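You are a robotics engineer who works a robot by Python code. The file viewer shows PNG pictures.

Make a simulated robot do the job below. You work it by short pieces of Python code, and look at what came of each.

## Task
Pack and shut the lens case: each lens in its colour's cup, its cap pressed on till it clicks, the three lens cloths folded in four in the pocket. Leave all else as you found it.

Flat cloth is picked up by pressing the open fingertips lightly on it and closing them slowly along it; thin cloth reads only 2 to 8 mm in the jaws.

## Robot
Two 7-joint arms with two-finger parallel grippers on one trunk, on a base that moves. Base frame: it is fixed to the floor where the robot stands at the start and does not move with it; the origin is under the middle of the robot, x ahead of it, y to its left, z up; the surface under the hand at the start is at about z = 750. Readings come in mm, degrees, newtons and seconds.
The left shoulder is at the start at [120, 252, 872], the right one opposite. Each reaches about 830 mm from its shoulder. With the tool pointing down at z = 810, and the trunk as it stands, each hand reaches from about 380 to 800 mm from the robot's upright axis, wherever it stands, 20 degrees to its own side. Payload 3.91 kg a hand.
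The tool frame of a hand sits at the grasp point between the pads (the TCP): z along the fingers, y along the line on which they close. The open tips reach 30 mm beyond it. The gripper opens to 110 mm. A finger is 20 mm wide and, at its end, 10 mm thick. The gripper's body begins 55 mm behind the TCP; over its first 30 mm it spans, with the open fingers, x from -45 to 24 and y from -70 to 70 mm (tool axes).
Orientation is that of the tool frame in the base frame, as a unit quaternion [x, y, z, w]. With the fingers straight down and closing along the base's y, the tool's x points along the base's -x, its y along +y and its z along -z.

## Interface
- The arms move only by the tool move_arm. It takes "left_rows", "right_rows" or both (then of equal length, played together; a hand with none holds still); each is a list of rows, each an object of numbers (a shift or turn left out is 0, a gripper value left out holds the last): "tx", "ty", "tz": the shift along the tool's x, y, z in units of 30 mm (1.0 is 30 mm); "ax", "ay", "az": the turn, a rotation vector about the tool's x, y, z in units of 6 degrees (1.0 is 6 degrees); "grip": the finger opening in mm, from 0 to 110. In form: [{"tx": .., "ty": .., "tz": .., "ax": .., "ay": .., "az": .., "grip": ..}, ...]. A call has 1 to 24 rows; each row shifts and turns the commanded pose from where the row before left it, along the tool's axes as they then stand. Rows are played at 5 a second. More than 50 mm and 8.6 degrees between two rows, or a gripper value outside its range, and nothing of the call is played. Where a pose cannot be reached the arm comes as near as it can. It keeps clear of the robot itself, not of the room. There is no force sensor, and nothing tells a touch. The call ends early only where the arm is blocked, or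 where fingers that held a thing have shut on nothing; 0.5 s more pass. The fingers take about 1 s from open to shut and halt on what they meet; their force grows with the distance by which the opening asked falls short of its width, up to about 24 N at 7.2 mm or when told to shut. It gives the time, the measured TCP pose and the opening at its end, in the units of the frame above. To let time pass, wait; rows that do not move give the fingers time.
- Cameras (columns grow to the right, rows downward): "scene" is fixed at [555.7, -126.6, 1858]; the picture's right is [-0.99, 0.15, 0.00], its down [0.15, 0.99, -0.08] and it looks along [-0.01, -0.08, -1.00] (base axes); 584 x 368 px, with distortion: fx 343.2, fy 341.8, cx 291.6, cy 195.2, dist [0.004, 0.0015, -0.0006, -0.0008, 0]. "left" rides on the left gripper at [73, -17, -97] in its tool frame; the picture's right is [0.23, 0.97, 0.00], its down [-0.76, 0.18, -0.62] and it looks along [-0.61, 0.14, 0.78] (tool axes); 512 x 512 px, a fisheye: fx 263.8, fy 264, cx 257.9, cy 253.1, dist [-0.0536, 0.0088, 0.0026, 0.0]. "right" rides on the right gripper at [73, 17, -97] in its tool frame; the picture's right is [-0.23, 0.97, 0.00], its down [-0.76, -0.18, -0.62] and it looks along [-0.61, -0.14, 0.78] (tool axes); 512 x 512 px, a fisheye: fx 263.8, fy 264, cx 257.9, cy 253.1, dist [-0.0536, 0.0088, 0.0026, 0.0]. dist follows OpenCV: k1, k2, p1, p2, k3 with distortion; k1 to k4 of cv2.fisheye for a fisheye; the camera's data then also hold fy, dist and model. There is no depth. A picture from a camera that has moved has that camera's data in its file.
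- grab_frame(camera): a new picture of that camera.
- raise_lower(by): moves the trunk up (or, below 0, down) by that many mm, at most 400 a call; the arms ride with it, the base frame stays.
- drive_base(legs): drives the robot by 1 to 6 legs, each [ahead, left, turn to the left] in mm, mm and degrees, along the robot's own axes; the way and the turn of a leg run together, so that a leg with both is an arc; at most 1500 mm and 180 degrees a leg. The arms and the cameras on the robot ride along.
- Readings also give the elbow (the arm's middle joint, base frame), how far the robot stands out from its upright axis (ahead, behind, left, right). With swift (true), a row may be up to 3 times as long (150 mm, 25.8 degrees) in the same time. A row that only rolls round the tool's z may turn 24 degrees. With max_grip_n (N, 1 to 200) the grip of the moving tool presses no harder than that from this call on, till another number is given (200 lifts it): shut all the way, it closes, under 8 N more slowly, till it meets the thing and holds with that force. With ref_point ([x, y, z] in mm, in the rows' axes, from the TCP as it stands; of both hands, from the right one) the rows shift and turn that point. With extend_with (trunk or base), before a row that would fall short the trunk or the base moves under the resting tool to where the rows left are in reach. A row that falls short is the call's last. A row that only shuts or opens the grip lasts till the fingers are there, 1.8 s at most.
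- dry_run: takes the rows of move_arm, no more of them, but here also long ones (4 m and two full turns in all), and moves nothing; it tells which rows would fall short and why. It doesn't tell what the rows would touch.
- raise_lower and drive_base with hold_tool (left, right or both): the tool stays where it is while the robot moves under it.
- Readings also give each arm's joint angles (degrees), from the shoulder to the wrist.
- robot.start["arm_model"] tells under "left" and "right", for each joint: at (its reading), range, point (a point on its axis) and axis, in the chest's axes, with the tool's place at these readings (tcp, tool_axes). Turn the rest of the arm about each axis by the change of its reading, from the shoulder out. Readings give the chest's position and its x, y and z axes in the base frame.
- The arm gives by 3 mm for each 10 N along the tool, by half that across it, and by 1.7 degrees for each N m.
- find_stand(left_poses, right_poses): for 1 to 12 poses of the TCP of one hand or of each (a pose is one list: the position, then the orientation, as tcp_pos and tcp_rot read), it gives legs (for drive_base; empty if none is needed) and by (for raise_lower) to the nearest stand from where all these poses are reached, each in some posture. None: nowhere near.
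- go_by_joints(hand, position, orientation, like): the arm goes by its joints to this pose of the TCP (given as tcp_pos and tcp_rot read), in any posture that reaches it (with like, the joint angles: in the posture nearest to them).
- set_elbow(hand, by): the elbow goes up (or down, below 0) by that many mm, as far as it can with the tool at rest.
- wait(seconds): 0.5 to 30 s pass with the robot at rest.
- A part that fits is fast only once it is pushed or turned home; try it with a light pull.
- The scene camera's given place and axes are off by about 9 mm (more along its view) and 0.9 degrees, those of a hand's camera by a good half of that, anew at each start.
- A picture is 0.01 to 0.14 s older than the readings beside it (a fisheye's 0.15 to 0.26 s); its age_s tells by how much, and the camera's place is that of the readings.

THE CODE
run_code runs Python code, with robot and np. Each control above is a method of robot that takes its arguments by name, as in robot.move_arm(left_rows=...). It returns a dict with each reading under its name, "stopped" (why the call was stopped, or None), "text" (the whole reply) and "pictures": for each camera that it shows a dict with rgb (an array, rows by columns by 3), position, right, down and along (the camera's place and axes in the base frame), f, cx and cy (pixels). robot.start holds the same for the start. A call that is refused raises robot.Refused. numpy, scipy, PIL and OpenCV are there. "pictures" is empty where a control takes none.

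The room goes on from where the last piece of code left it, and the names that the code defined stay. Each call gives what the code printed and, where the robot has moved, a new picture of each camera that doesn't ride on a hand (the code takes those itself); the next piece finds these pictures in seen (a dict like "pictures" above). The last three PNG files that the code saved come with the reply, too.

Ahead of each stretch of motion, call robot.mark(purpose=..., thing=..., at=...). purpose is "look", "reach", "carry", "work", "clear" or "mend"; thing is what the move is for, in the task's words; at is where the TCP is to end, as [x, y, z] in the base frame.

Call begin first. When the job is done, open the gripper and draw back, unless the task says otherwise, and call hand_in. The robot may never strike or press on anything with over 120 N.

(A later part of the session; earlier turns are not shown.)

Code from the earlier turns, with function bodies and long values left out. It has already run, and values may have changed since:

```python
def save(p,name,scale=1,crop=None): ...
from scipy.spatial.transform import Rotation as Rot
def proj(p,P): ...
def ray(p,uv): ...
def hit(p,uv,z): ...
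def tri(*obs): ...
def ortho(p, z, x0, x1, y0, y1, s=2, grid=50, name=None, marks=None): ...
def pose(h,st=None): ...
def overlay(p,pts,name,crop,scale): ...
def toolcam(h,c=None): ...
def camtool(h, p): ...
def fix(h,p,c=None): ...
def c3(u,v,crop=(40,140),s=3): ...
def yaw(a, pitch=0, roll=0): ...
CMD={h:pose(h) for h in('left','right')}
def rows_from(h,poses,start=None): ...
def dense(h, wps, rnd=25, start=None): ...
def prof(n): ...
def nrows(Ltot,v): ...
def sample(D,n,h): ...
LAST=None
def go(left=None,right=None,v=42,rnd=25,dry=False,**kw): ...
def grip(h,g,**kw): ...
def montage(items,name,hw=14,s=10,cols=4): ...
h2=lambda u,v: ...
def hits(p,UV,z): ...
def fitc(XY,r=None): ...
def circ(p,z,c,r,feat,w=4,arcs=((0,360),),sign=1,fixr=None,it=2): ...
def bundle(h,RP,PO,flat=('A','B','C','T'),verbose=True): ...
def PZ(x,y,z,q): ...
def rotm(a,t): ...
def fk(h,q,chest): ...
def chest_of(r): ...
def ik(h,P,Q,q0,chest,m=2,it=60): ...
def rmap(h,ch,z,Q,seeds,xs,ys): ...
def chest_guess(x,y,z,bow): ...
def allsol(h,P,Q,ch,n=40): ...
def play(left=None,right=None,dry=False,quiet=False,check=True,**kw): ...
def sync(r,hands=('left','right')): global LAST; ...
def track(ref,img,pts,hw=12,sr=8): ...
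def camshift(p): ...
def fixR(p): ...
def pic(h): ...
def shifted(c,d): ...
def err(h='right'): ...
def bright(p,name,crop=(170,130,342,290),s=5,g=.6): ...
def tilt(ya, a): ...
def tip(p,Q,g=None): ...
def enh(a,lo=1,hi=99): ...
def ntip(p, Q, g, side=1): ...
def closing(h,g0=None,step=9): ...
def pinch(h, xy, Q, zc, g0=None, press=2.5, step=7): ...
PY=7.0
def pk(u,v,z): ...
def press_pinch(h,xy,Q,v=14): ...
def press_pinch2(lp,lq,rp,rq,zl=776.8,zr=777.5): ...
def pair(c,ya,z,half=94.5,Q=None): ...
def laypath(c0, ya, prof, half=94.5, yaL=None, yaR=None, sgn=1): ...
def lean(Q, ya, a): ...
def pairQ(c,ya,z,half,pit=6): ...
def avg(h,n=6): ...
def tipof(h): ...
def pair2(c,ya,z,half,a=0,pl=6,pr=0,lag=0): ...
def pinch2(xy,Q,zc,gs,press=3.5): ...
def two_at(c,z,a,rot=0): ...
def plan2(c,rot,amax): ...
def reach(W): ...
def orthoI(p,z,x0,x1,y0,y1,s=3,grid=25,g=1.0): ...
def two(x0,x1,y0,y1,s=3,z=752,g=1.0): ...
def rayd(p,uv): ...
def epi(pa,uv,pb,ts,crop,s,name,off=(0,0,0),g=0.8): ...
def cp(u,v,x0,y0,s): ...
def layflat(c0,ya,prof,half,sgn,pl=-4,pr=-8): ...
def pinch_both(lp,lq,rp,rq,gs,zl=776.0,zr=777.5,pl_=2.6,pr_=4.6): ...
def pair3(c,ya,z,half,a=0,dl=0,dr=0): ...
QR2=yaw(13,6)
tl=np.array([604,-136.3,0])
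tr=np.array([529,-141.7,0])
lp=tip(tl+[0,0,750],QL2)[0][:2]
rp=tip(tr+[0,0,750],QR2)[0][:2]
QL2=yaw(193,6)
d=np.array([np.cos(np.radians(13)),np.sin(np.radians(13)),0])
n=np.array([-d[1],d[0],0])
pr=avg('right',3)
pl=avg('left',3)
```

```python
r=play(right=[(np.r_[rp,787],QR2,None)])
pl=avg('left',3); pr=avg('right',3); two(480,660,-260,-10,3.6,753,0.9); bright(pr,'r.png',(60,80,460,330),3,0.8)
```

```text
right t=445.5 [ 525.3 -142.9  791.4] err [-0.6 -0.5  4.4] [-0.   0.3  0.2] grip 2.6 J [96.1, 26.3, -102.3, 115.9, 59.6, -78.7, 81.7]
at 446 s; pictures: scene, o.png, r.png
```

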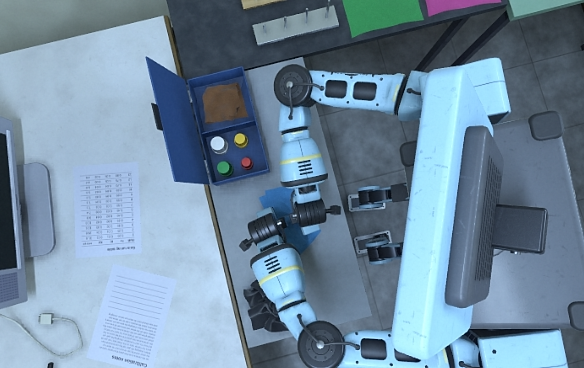

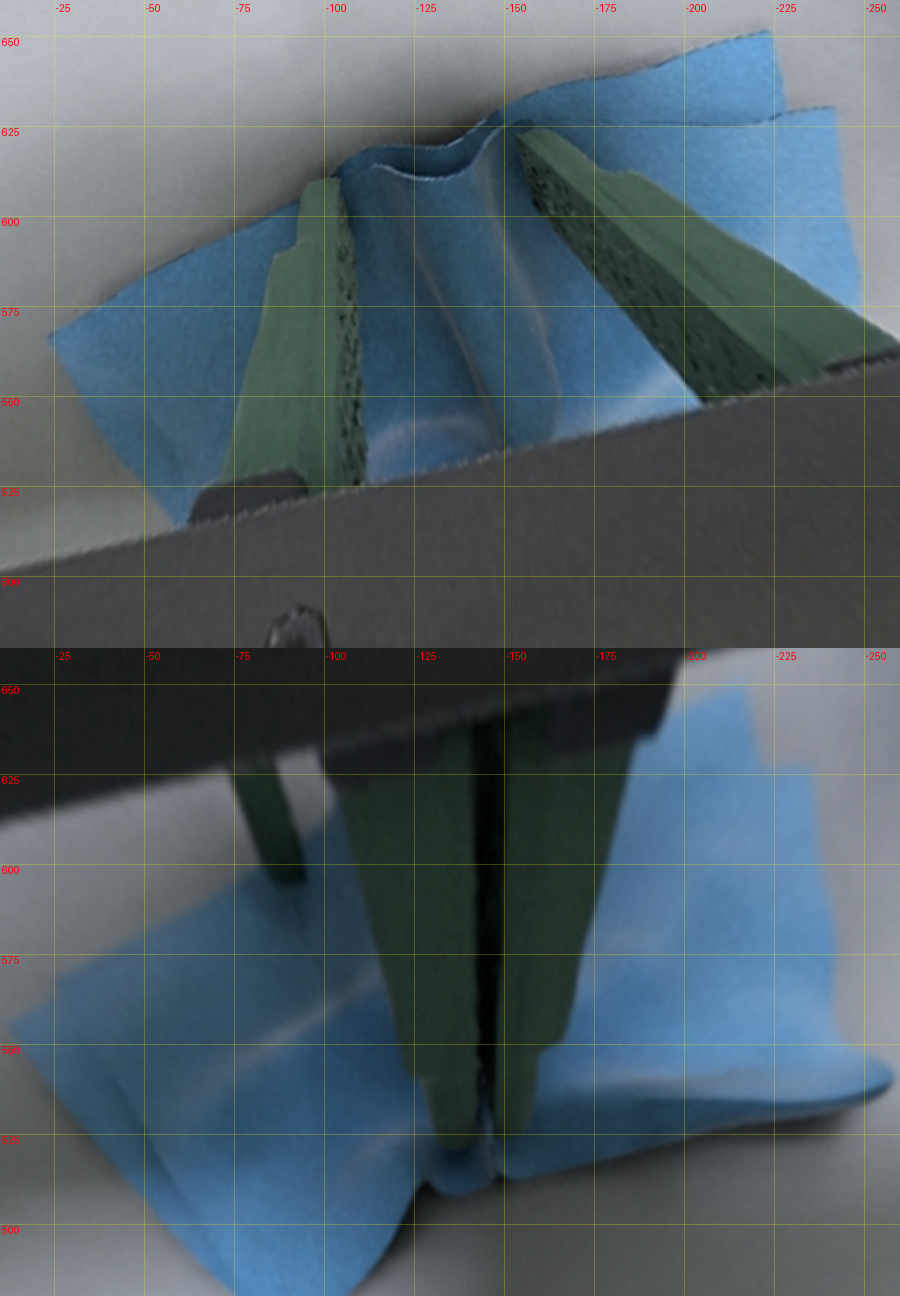

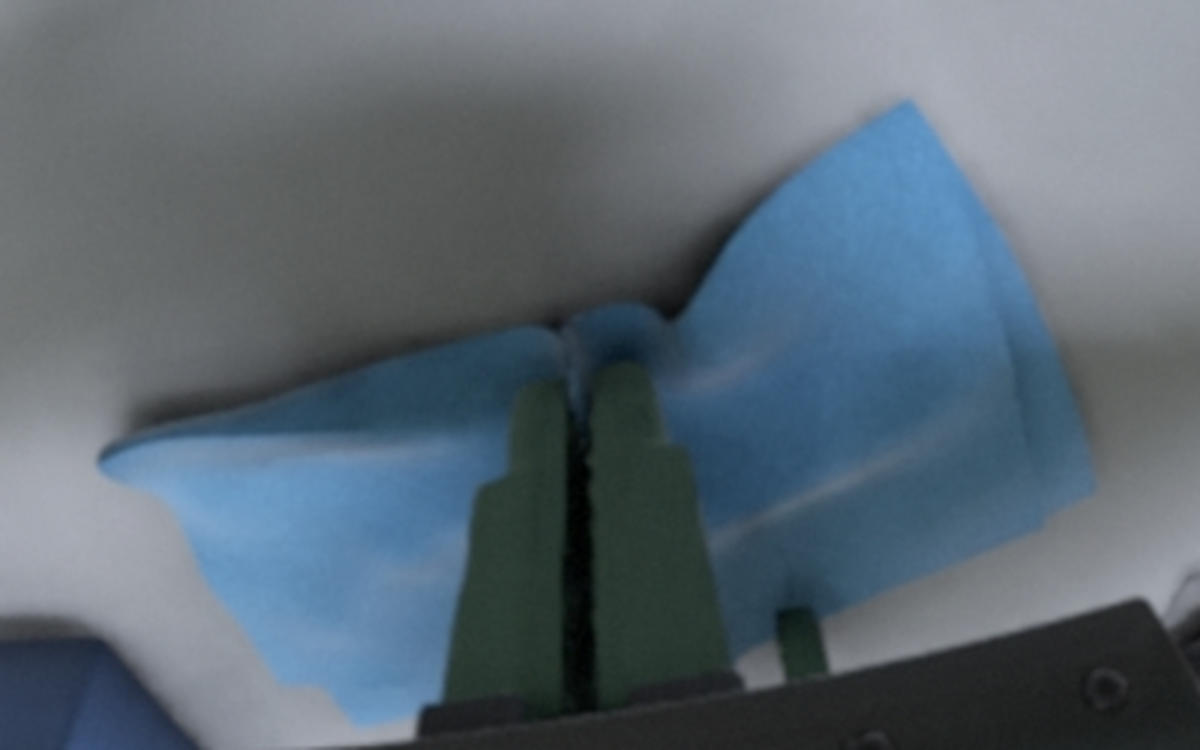

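```python
QL2=yaw(198,6.5); QR2=yaw(13,9)
tl=np.array([596,-131.3,0]); lp=tip(tl+[0,0,750],QL2)[0][:2]
Pr=tip(tr+[0,0,759],QR2)
r=play(left=[(np.r_[lp,786],QL2,54),(np.r_[lp,780],QL2,None),(np.r_[lp,777.3],QL2,None)],right=[Pr,Pr,Pr])
a=LAST['left_tcp_pos'][2]; assert a>778.3
r=play(left=pinch2(lp,QL2,a,[45,36,27,18,0],2.2))
pl=avg('left',3); bright(pl,'l.png',(100,80,420,300),3.5,0.9)
```

```text
left t=446.4 [ 600.7 -129.8  780.1] err [1.5 0.5 2.8] [ 0.2 -0.3  0.1] grip 53.9 J [108.4, -1.7, -115.6, 75.0, -83.2, 63.4, 93.2]
right t=446.4 [ 523.5 -143.3  792.7] err [-0.9 -0.5  4.1] [-0.2  0.2  0.1] grip 2.6 J [95.9, 26.6, -103.0, 118.0, 55.5, -79.0, 84.1]
left t=448.9 [ 600.7 -130.1  780.3] err [1.5 0.2 2.4] [-0.1 -0.2  0.3] grip 3.1 J [108.4, -1.5, -115.5, 75.3, -83.2, 63.1, 93.5]
at 449 s; pictures: scene, l.png
```

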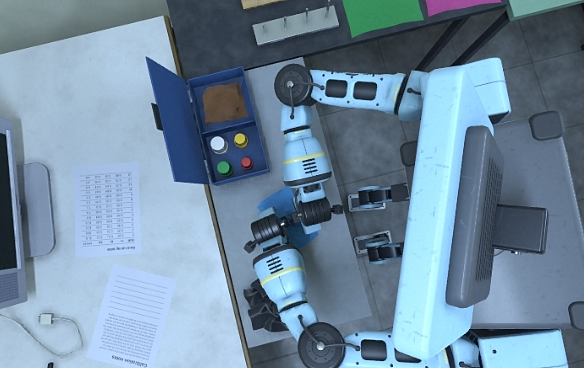

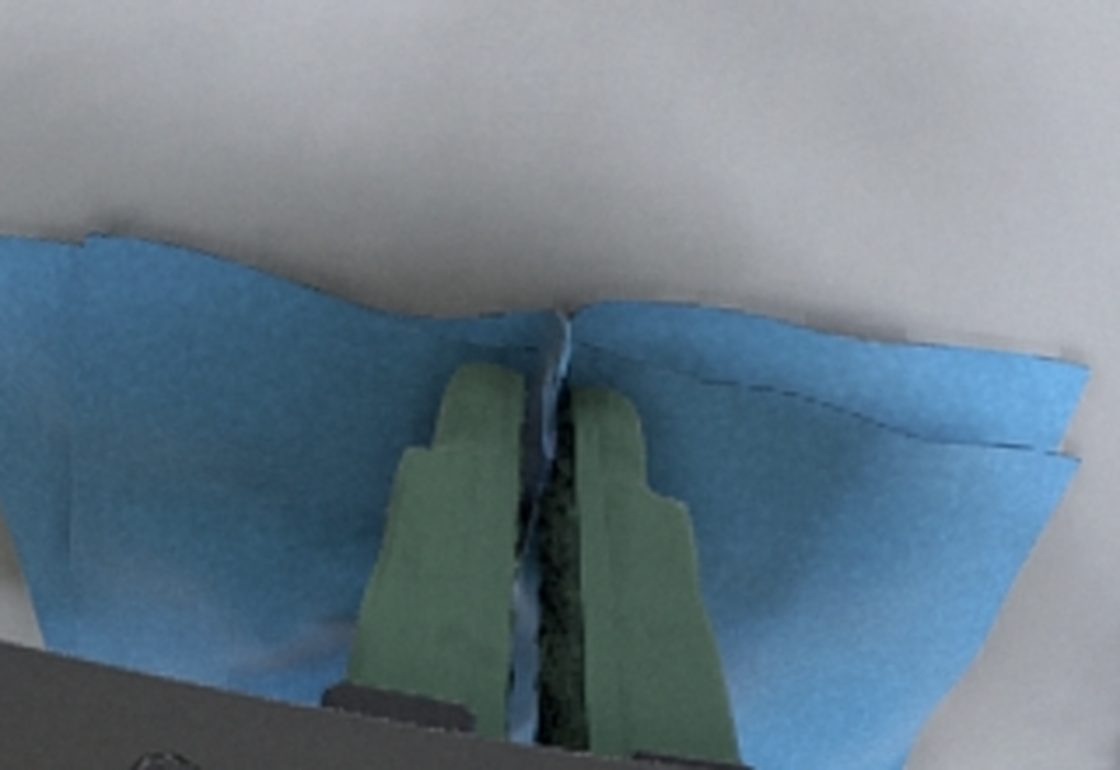

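```python
robot.mark(purpose='work',thing='blue lens cloth: second fold, lift by its midline',at=[520,-140,895])
QL2=yaw(195,6); QR2=yaw(14,7)
r=go(left=[tip(tl+d*1+[0,0,785],QL2)],right=[tip(tr-d*1+[0,0,782],QR2)],v=12)
pl=avg('left',2); bright(pl,'l0.png',(100,80,420,300),3,0.9)
```

```text
left t=450.3 [ 601.3 -129.9  814.2] err [ 1.3  0.4 -0.6] [ 0.1 -0.1  0.3] grip 3.1 J [112.2, -0.4, -113.5, 78.7, -81.8, 66.1, 92.1]
right t=450.3 [ 524.3 -143.7  815.5] err [-0.2 -0.9  3.7] [-0.   0.1 -0.3] grip 2.6 J [99.1, 27.0, -101.6, 119.3, 61.1, -80.2, 83.0]
at 450 s; pictures: scene, l0.png
```

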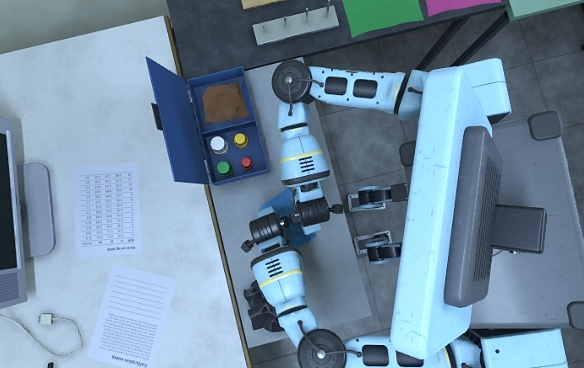

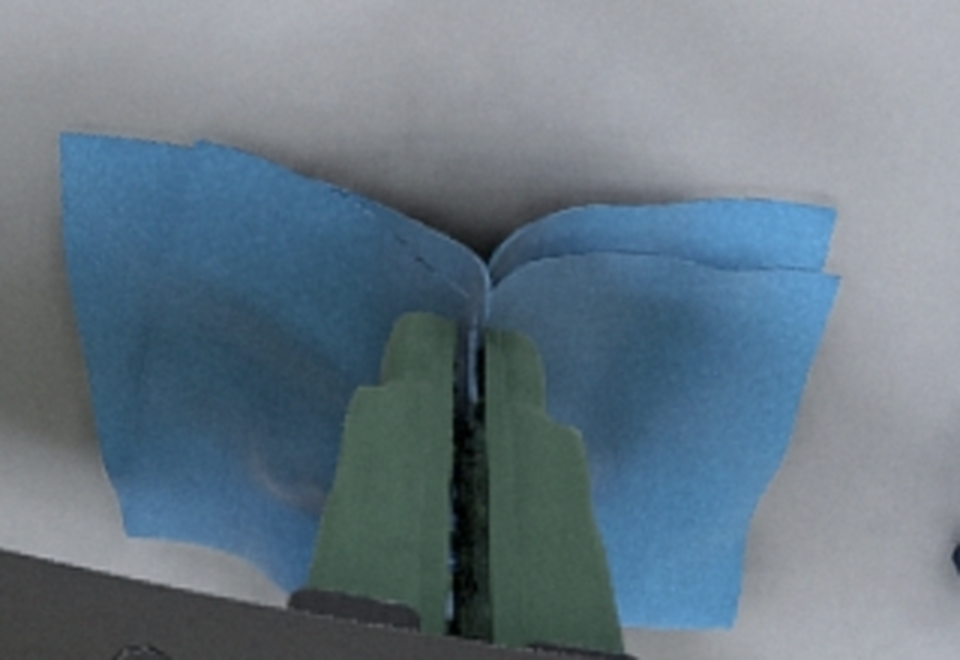

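```python
tl=tipof('left'); tr=tipof('right'); dv=(tl-tr)/2; dv[2]=0; cc=(tl+tr)/2; print(cc,dv)
def two_at(c,z,a,rot=0,ya=14):
    Rz=Rot.from_euler('z',rot,degrees=True); v=Rz.apply(dv); c=np.array([c[0],c[1],z],float)
    return tip(c+v+[0,0,1.5],lean(Rz*QL2,ya+rot,a)),tip(c-v-[0,0,1.5],lean(Rz*QR2,ya+rot,a))
ROT=-6; c=np.array([522,-5]); m=-np.array([-np.sin(np.radians(14+ROT)),np.cos(np.radians(14+ROT))])
W0=[two_at(cc[:2]+[-2,6],830,0),two_at((548,-90),868,0,ROT/2),two_at(c,868,0,ROT)]
W1=[two_at(c+m*s,z,-a,ROT) for s,z,a in [(3,842,2),(18,818,8),(46,792,16),(82,773,25),(114,765,30)]]
W2=[two_at(c+m*144,775,-25,ROT),two_at(c+m*149,815,-12,ROT)]
print(reach(W0+W1+W2))
r=go(left=[w[0] for w in W0],right=[w[1] for w in W0],v=24,rnd=18)
pl=avg('left',2); pr=avg('right',2); bright(pl,'l.png',(130,80,380,300),4,0.9); bright(pr,'r.png',(130,80,380,300),4,0.8)
```

```text
[ 562.5 -136.5  783.5] [34.47437006  5.42495105  0.        ]
every row is in reach
left t=452.7 [560.6  -2.3 898.7] err [ 0.7  0.4 -0.6] [0.1 0.1 0.3] grip 3.1 J [124.4, 23.5, -112.6, 109.6, -81.4, 69.3, 91.0]
right t=452.7 [483.2  -7.4 899.3] err [-0.3 -0.1  3. ] [ 0.1 -0.   0. ] grip 2.6 J [104.1, 2.3, -93.0, 111.5, 71.6, -92.2, 101.1]
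at 453 s; pictures: scene, l.png, r.png
```

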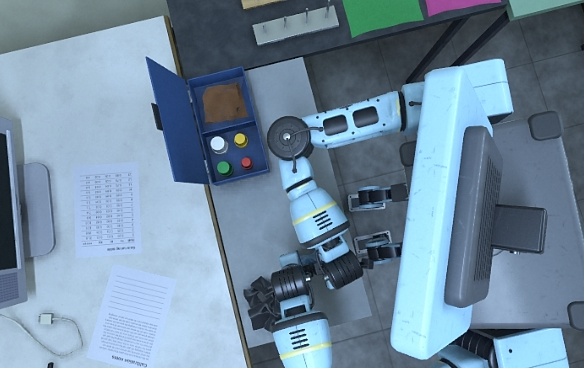

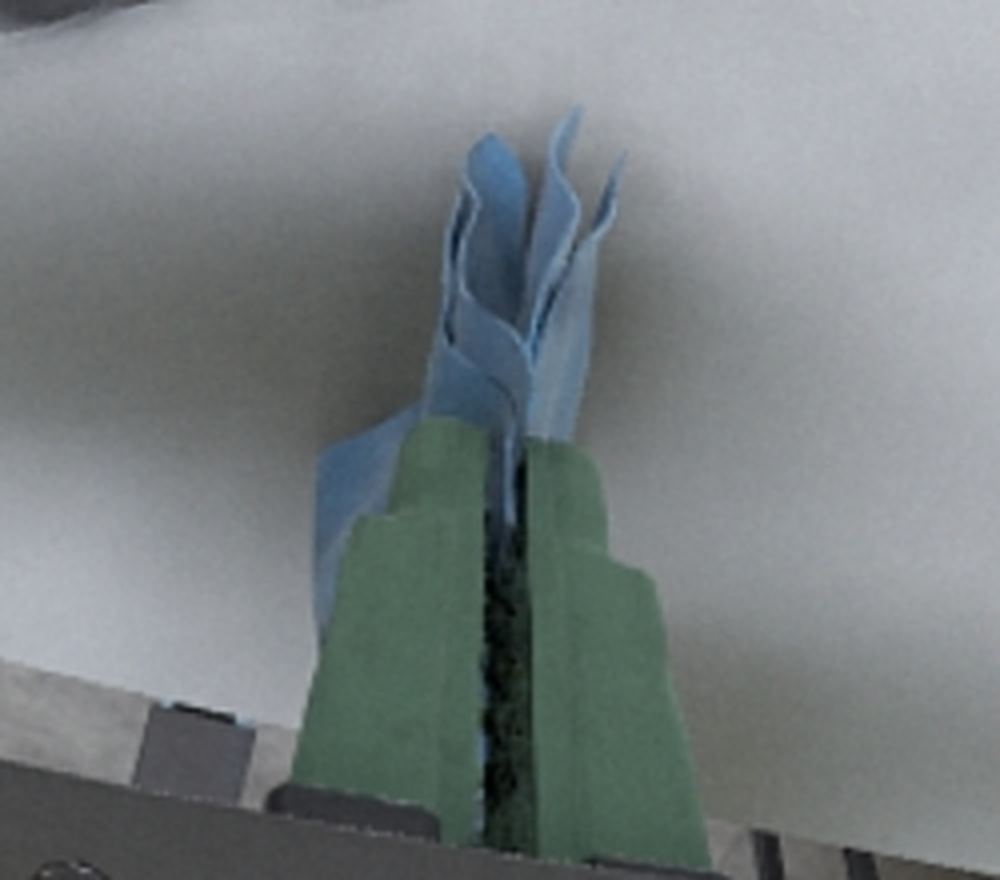

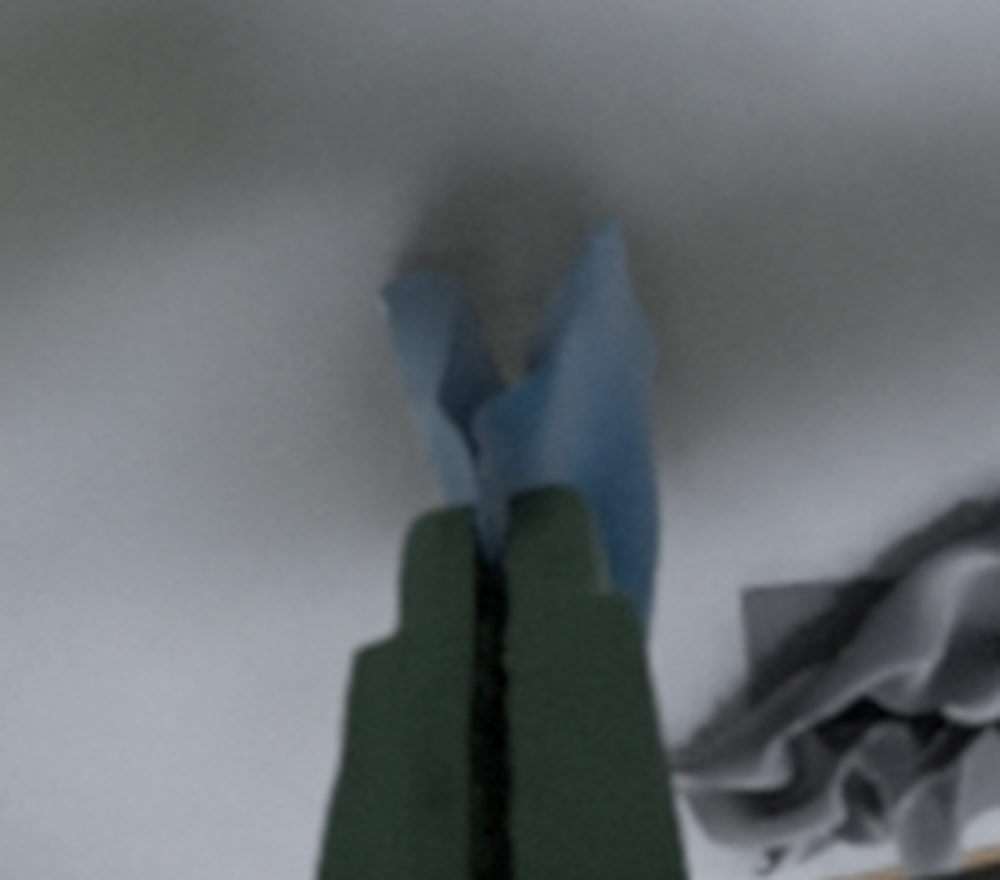

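```python
W1=[two_at(c+m*s,z,-a,ROT) for s,z,a in [(0,850,0),(10,834,3),(32,815,9),(62,792,17),(92,773,25),(118,765,30)]]
W2=[two_at(c+m*148,775,-25,ROT),two_at(c+m*153,815,-12,ROT)]
print(reach(W1+W2))
robot.mark(purpose='work',thing='blue lens cloth: second fold, lay it down in four',at=[float(x) for x in W1[-1][1][0]])
r=go(left=[w[0] for w in W1],right=[w[1] for w in W1],v=18,rnd=12)
pl=avg('left',2); pr=avg('right',2); bright(pl,'l.png',(80,60,400,330),3,0.9); bright(pr,'r.png',(180,60,480,330),3,0.8)
```

```text
left hand would fall short: row 17 (row 17: the arm would meet the robot's body; short by 10.0 mm and 2.0 degrees; the last pose is in reach with the trunk moved by -200.0 mm; with extend_with the robot looks for a place from which the rows are in reach)
left t=457.2 [ 579.1 -133.8  792. ] err [ 0.7  0.5 -0.4] [-0.1 -0.1 -0.1] grip 3.1 J [97.1, -18.0, -104.8, 51.3, -96.8, 102.8, 83.3]
right t=457.2 [ 501.  -140.4  792.6] err [-1.  -1.5  3.3] [-0.2 -0.2  0.1] grip 2.6 J [87.7, 42.7, -98.6, 123.1, 57.1, -48.9, 79.2]
at 457 s; pictures: scene, l.png, r.png
```

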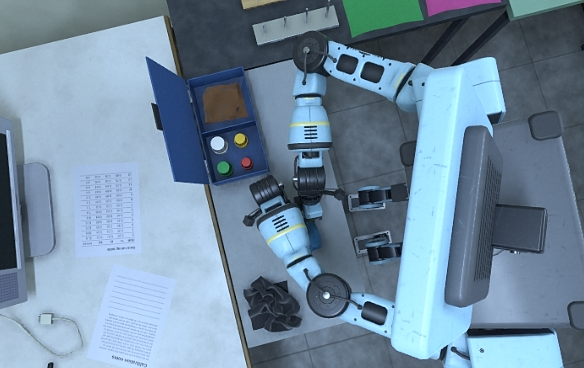

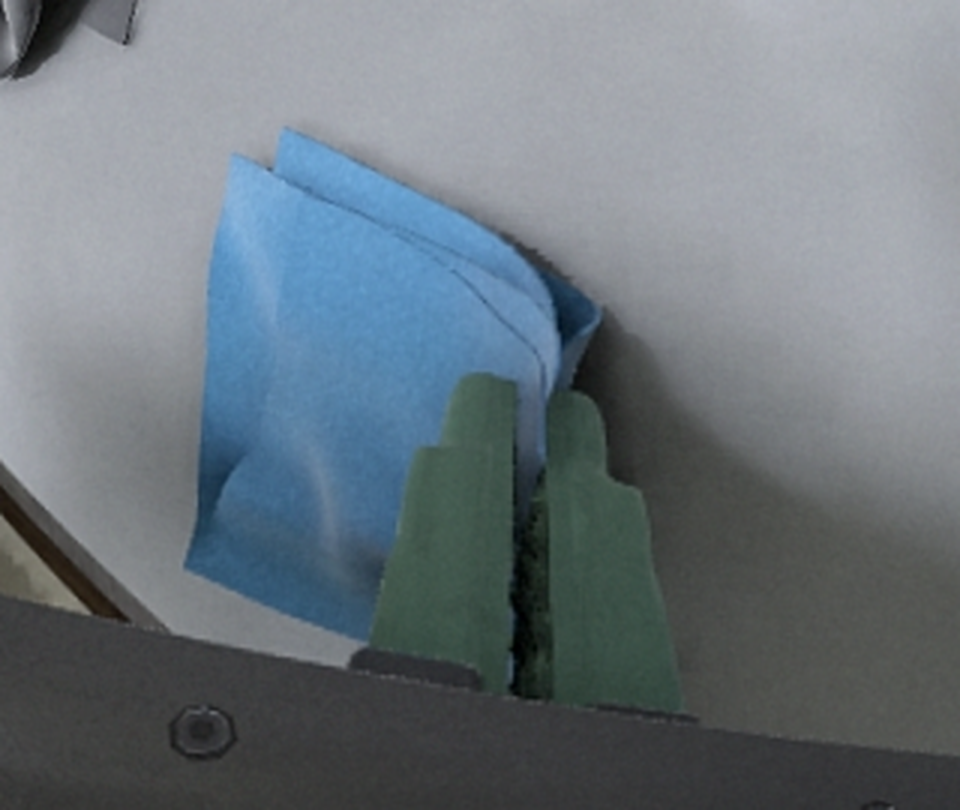

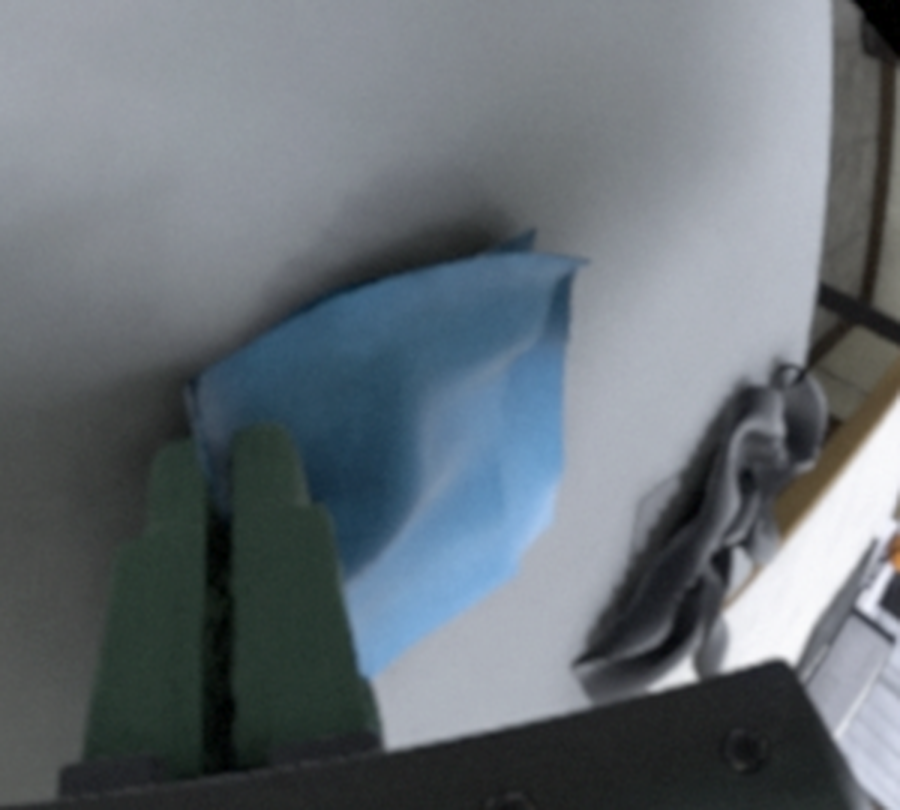

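```python
W2=[two_at(c+m*146,776,-17,ROT),two_at(c+m*152,815,-8,ROT)]
a,b=W2
Lw=[a[0],b[0],([615,-110,890],yaw(178,3),26),([610,60,915],yaw(120,0),0)]
Rw=[a[1],b[1],([505,-160,872],yaw(8,2),26),([530,-122,868],yaw(8,0),56)]
print(reach(list(zip(Lw,Rw))))
robot.mark(purpose='clear',thing='blue lens cloth: let go after the second fold',at=[505,-160,872])
play(left=[(CMD['left'][0],CMD['left'][1],26)],right=[(CMD['right'][0],CMD['right'][1],26)],quiet=True)
r=go(left=Lw,right=Rw,v=34,rnd=12)
pl=avg('left',3); pr=avg('right',3); bright(pl,'l.png',(0,0,512,330),2.4,0.6); ortho(pr,757,430,650,-190,30,4,25,'o2.png'); ortho(avg('scene',3),757,430,650,-190,30,4,25,'o.png');
```

```text
every row is in reach
left t=462.0 [611.   59.8 914.3] err [ 1.  -0.2 -0.7] [-0. -0. -0.] grip 0.0 J [108.0, 35.4, -89.8, 108.5, -96.7, 88.2, 13.2]
right t=462.0 [ 529.3 -122.6  870.9] err [-0.7 -0.6  2.9] [-0.2 -0.1  0. ] grip 55.7 J [105.2, 22.7, -96.4, 115.5, 77.1, -85.0, 85.9]
at 462 s; pictures: scene, l.png, o2.png, o.png
```

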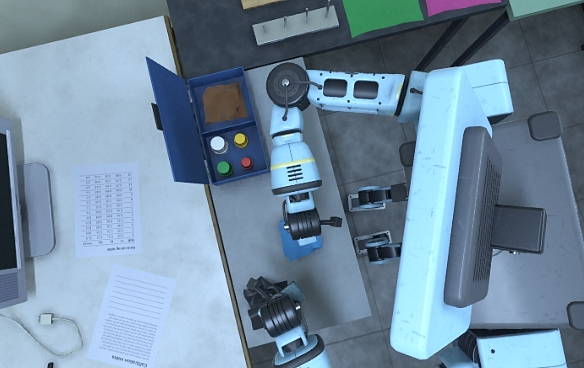

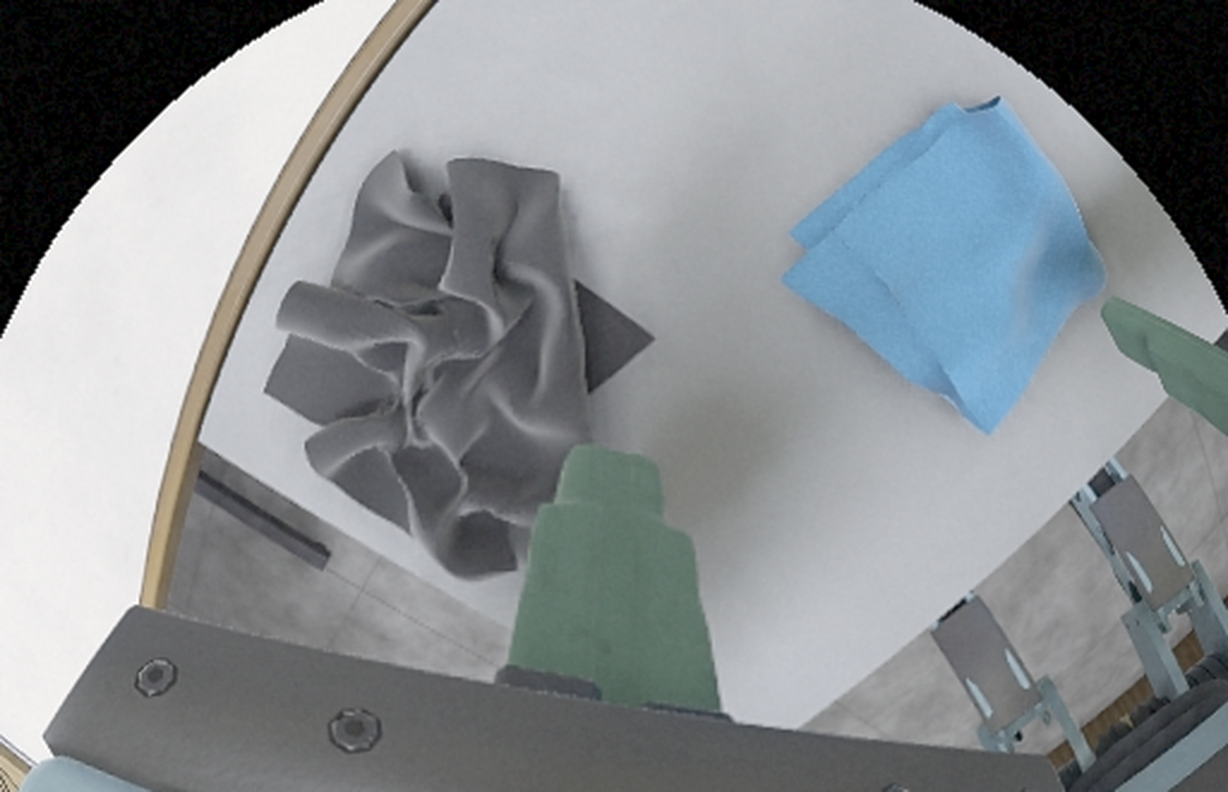

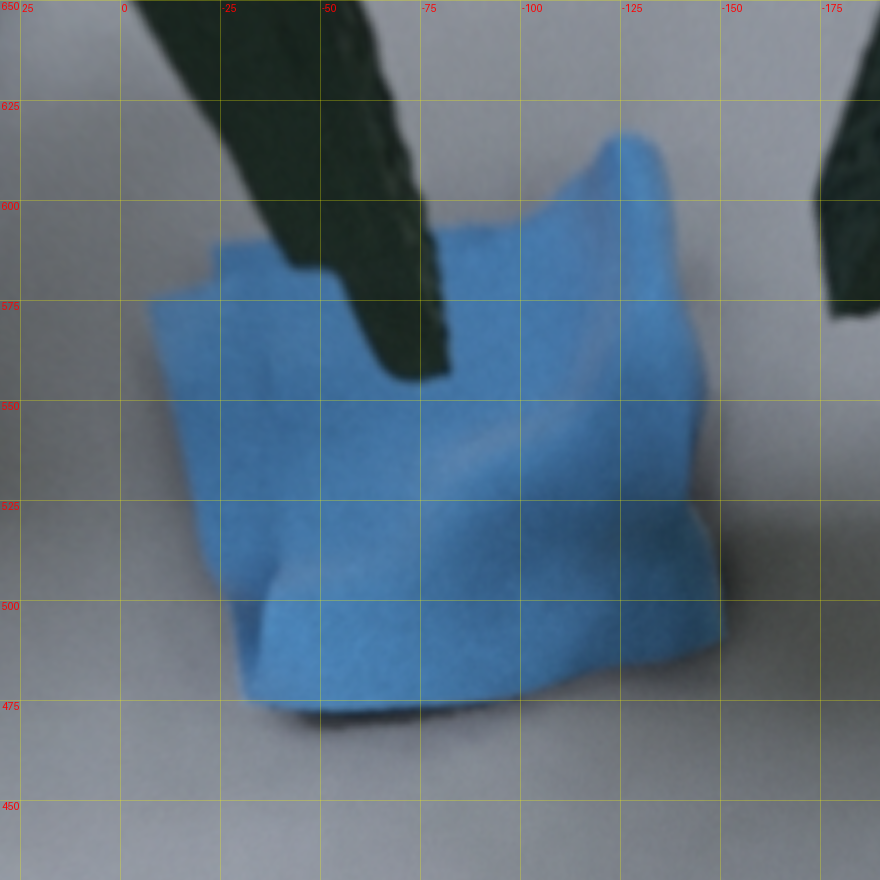

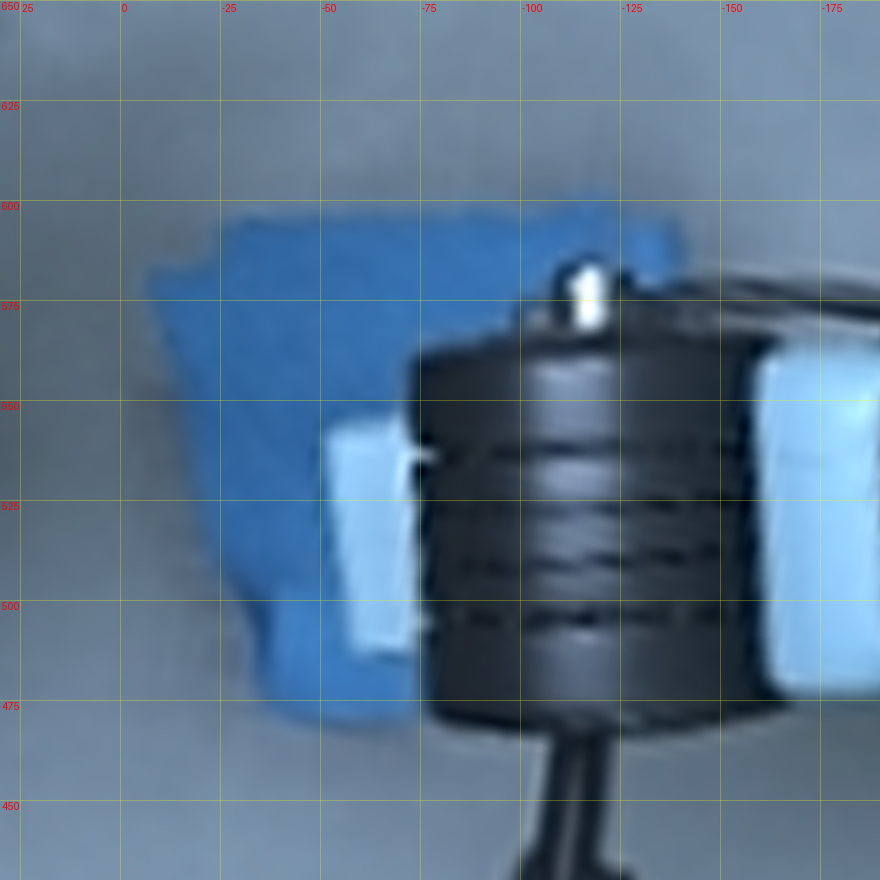

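```python
def edge_pinch(xy,ya,g0=56,zcmd=777.5,press=4.4):
    Q=yaw(ya,0,0.8); n=np.array([-np.sin(np.radians(ya)),np.cos(np.radians(ya))]); xy=np.array(xy,float)
    go(right=[([xy[0],xy[1],812],Q,g0),([xy[0],xy[1],zcmd],Q,g0)],v=14,rnd=6)
    zc=LAST['right_tcp_pos'][2]; assert zc>zcmd+3.3
    gs=[g for g in np.arange(g0-8,11.9,-8)]+[0]
    return play(right=[(np.r_[xy+n*(g0-max(g,4))/2,zc-press],Q,float(g)) for g in gs])
robot.mark(purpose='reach',thing='blue lens cloth, folded: its creased edge',at=[537,-121,781])
r=edge_pinch([538,-121],6)
pr=avg('right',3); bright(pr,'r.png',(100,60,460,330),3,0.8)
```

```text
right t=464.0 [ 537.2 -121.8  782.1] err [-0.8 -0.8  4.6] [-0.1  0.2 -0. ] grip 55.4 J [96.6, 21.5, -101.8, 107.0, 67.9, -77.3, 83.7]
right t=465.8 [534.7 -96.6 782.1] err [-0.6 -1.5  4.4] [-0.3 -0.2  0.1] grip 6.8 J [96.5, 17.2, -102.0, 104.4, 68.1, -77.7, 85.3]
at 466 s; pictures: scene, r.png
```

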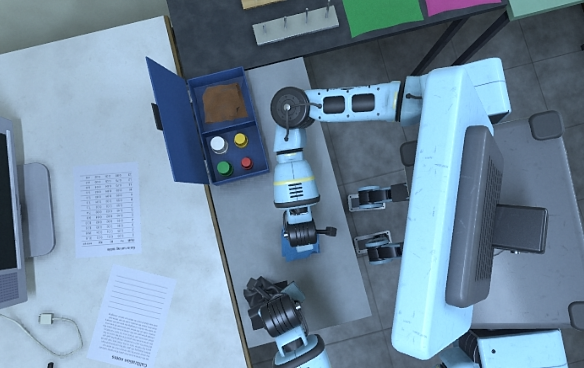

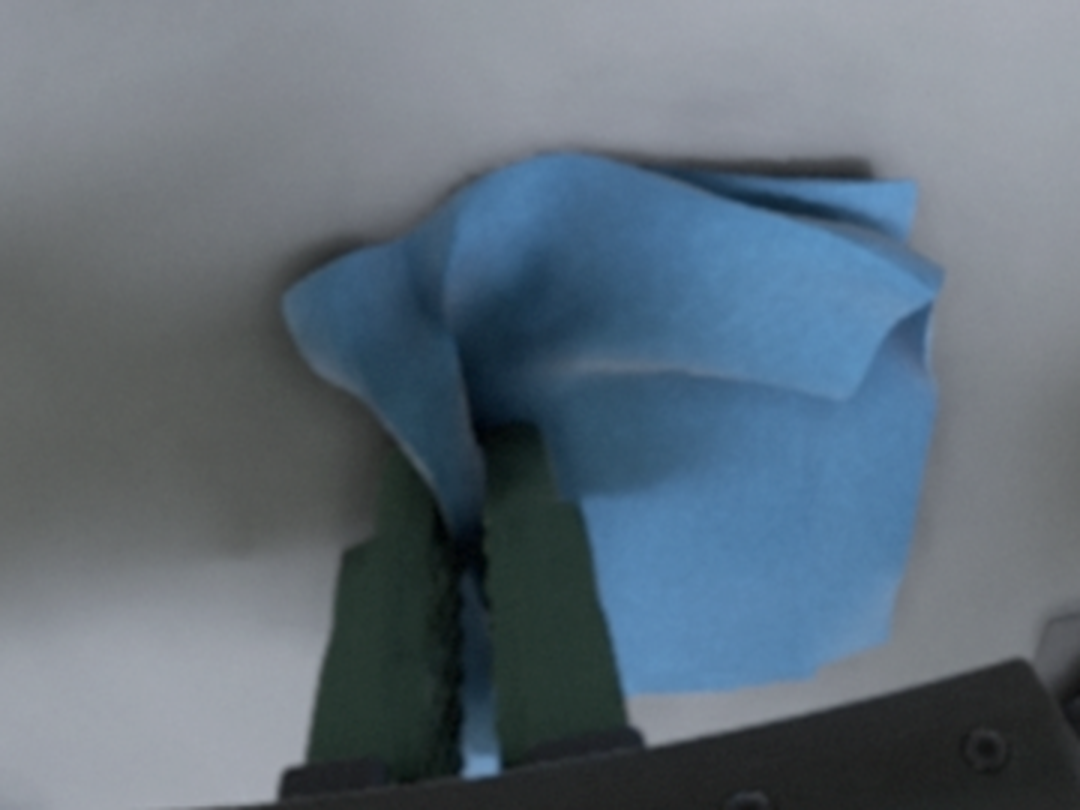

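```python
robot.mark(purpose='carry',thing='blue lens cloth, folded: into the pocket',at=[float(x) for x in pk(0,-34,800)])
P,Q=CMD['right']
r=go(right=[(np.r_[P[:2],800],Q),(np.r_[P[:2]+[2,-8],850],yaw(6)),([550,-150,900],yaw(6))],v=18,rnd=14)
pr=avg('right',3); bright(pr,'r.png',(100,40,420,330),3,0.8); pl=avg('left',2); bright(pl,'l.png',(280,0,512,250),3.5,0.8)
```

```text
right t=468.1 [ 549.1 -151.2  902.6] err [-0.9 -1.2  2.6] [-0.   0.1  0.1] grip 2.6 J [107.8, 27.9, -93.1, 116.2, 81.3, -87.1, 82.6]
at 469 s; pictures: scene, r.png, l.png
```

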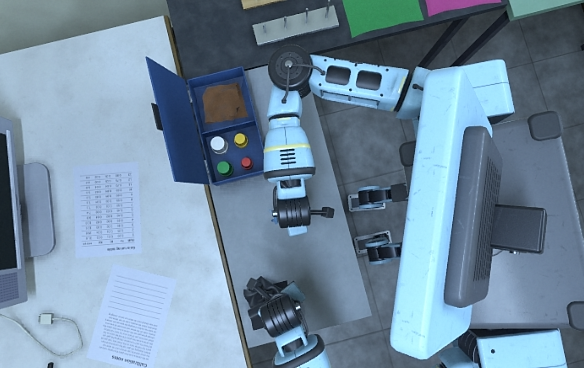

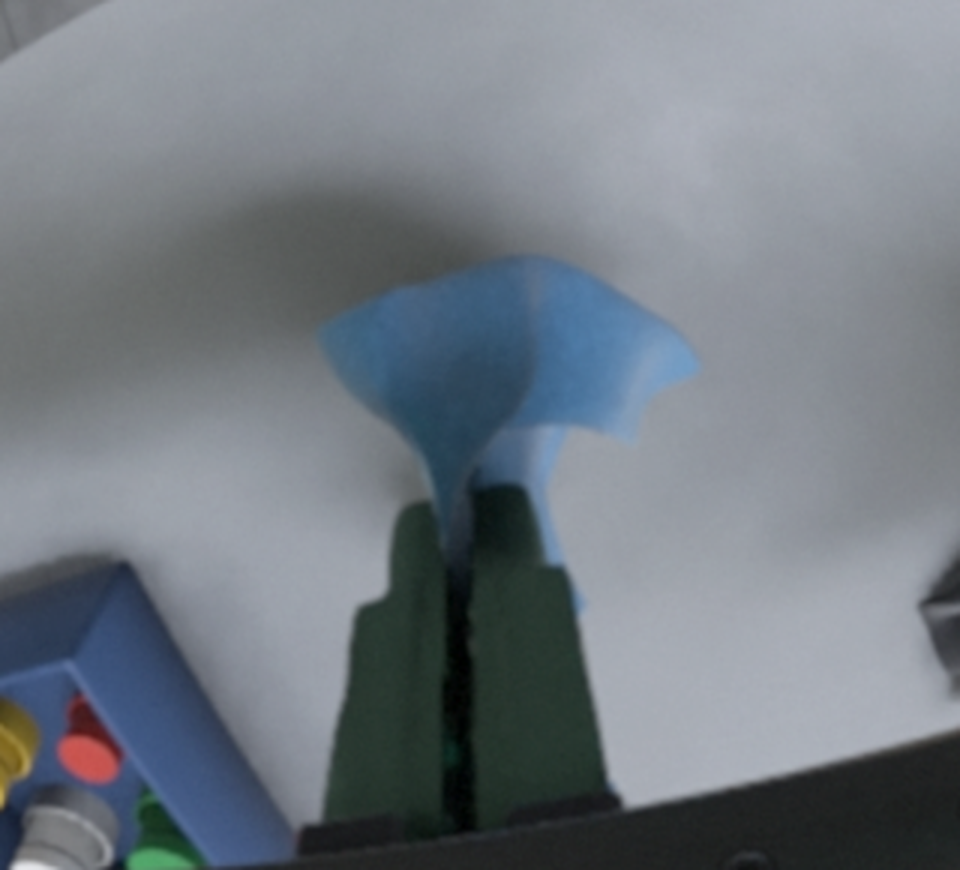

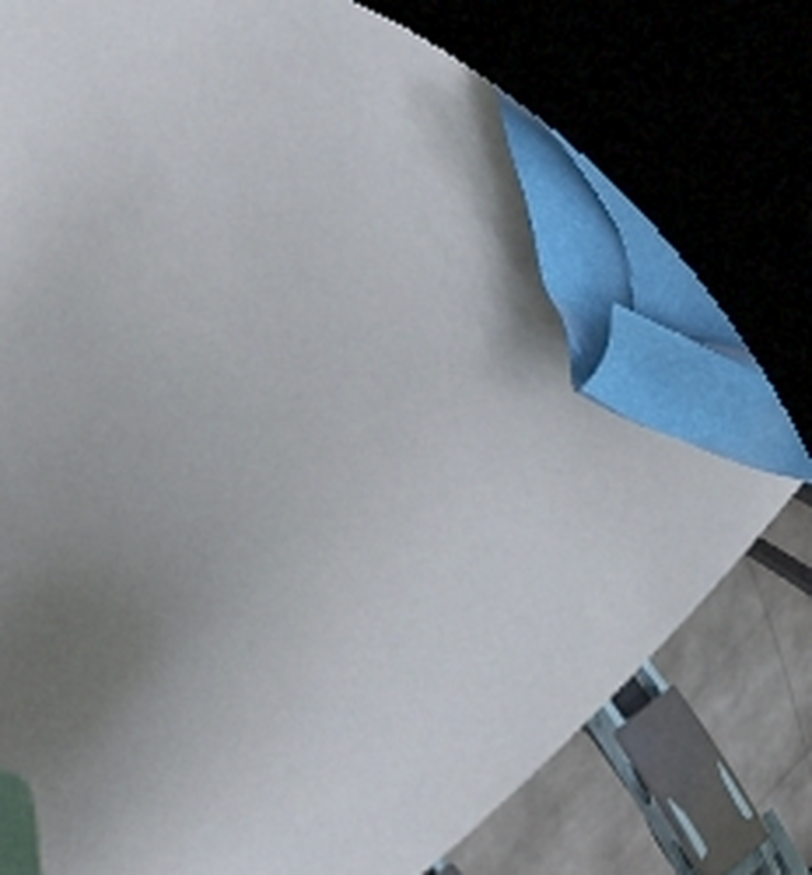

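```python
u0=0
Wr=[tip([640,-290,930],yaw(6)),tip(pk(u0,135,918),yaw(PY)),tip(pk(u0,92,872),yaw(PY))]
r=go(right=Wr,v=38,rnd=20)
Wr=[tip(pk(u0,58,850),yaw(PY)),tip(pk(u0,22,818),tilt(PY,2)),tip(pk(u0,-10,788),tilt(PY,4)),tip(pk(u0,-32,766),tilt(PY,5))]
r=go(right=Wr,v=18,rnd=12)
pr=avg('right',3); bright(pr,'r.png',(100,0,512,330),2.6,0.7); ortho(avg('scene',3),762,620,840,-650,-430,4,25,'o.png');
```

```text
right t=471.9 [ 717.3 -445.5  904.8] err [-1.5 -0.8  2.8] [-0.4  0.2 -0.3] grip 2.6 J [109.1, 51.2, -91.0, 80.5, 86.9, -84.1, 22.8]
right t=475.1 [ 733.  -570.8  799.9] err [-1.2 -0.4  4. ] [-0.6 -0.1  0.1] grip 2.6 J [97.2, 47.8, -89.1, 47.5, 94.1, -73.4, -8.7]
at 475 s; pictures: scene, r.png, o.png
```

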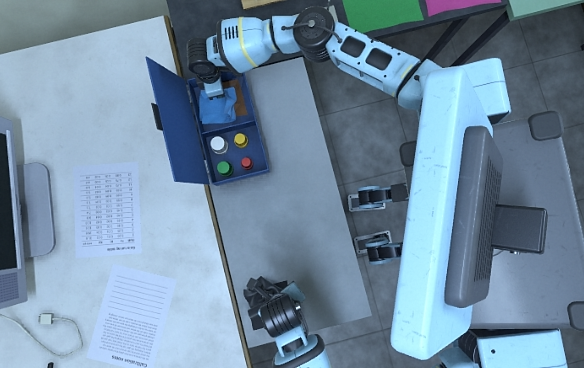

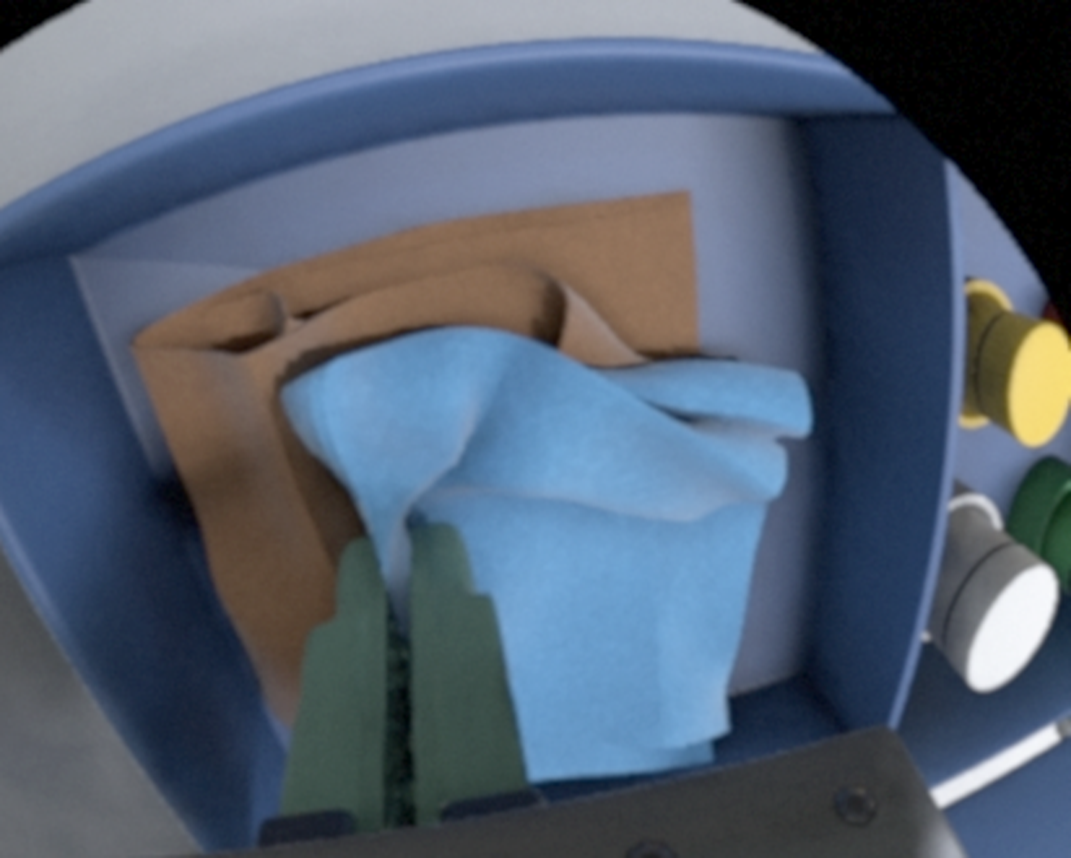

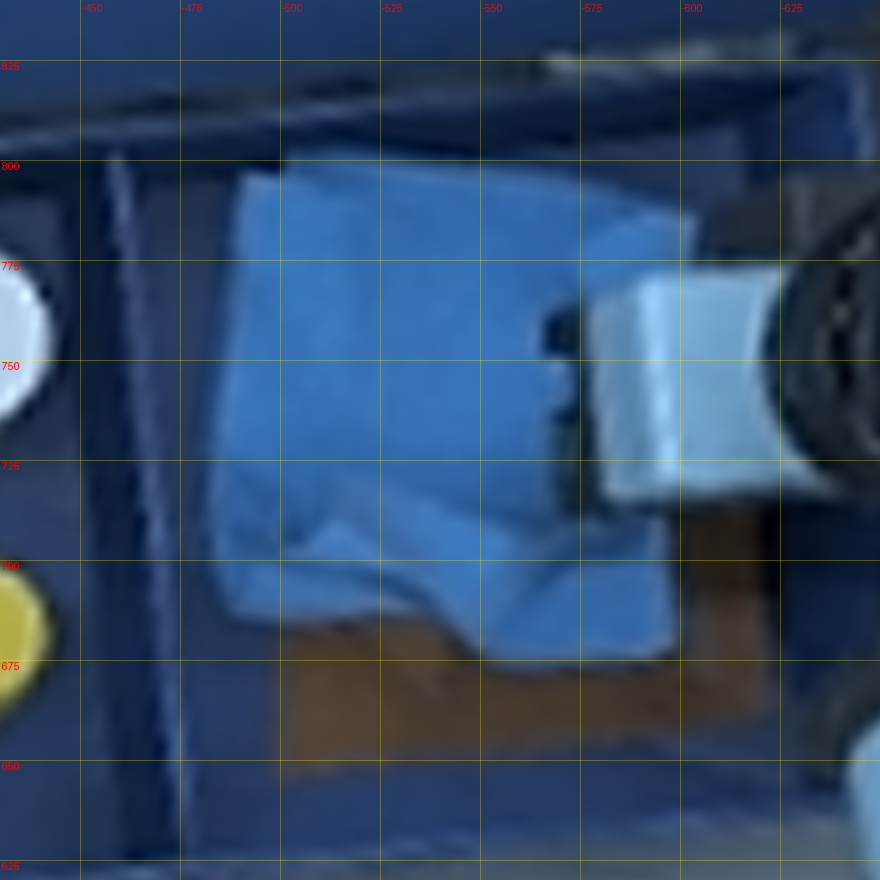

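```python
Q=tilt(PY,5)
go(right=[tip(pk(-4,-32,772),Q),tip(pk(-14,-33,769),Q)],v=10,rnd=4)
robot.mark(purpose='clear',thing='blue lens cloth: let go in the pocket',at=[float(x) for x in pk(-20,0,895)])
P=CMD['right'][0]
play(right=[(P,Q,18),(P,Q,32),(P+[0,0,1],Q,44)],quiet=True)
r=go(right=[tip(pk(-14,-33,797),tilt(PY,3),44),tip(pk(-15,-26,835),yaw(PY),44),tip(pk(-20,0,865),yaw(PY),70)],v=30,rnd=10)
pr=avg('right',4); bright(pr,'r.png',(60,60,460,330),3,0.8); ortho(pr,765,620,840,-650,-430,4,25,'o2.png'); ortho(avg('scene',4),765,620,840,-650,-430,4,25,'o.png');
```

```text
right t=476.0 [ 718.8 -574.   802.5] err [-1.6 -0.9  3.6] [-0.1  0.3  0.1] grip 2.6 J [96.9, 51.2, -88.8, 52.5, 94.0, -73.7, -7.1]
right t=478.7 [ 709.2 -539.6  899.3] err [-0.9 -1.2  4.3] [-0.3 -0.1 -0. ] grip 69.7 J [107.9, 57.9, -90.4, 73.8, 87.8, -82.6, 9.0]
at 479 s; pictures: scene, r.png, o2.png, o.png
```

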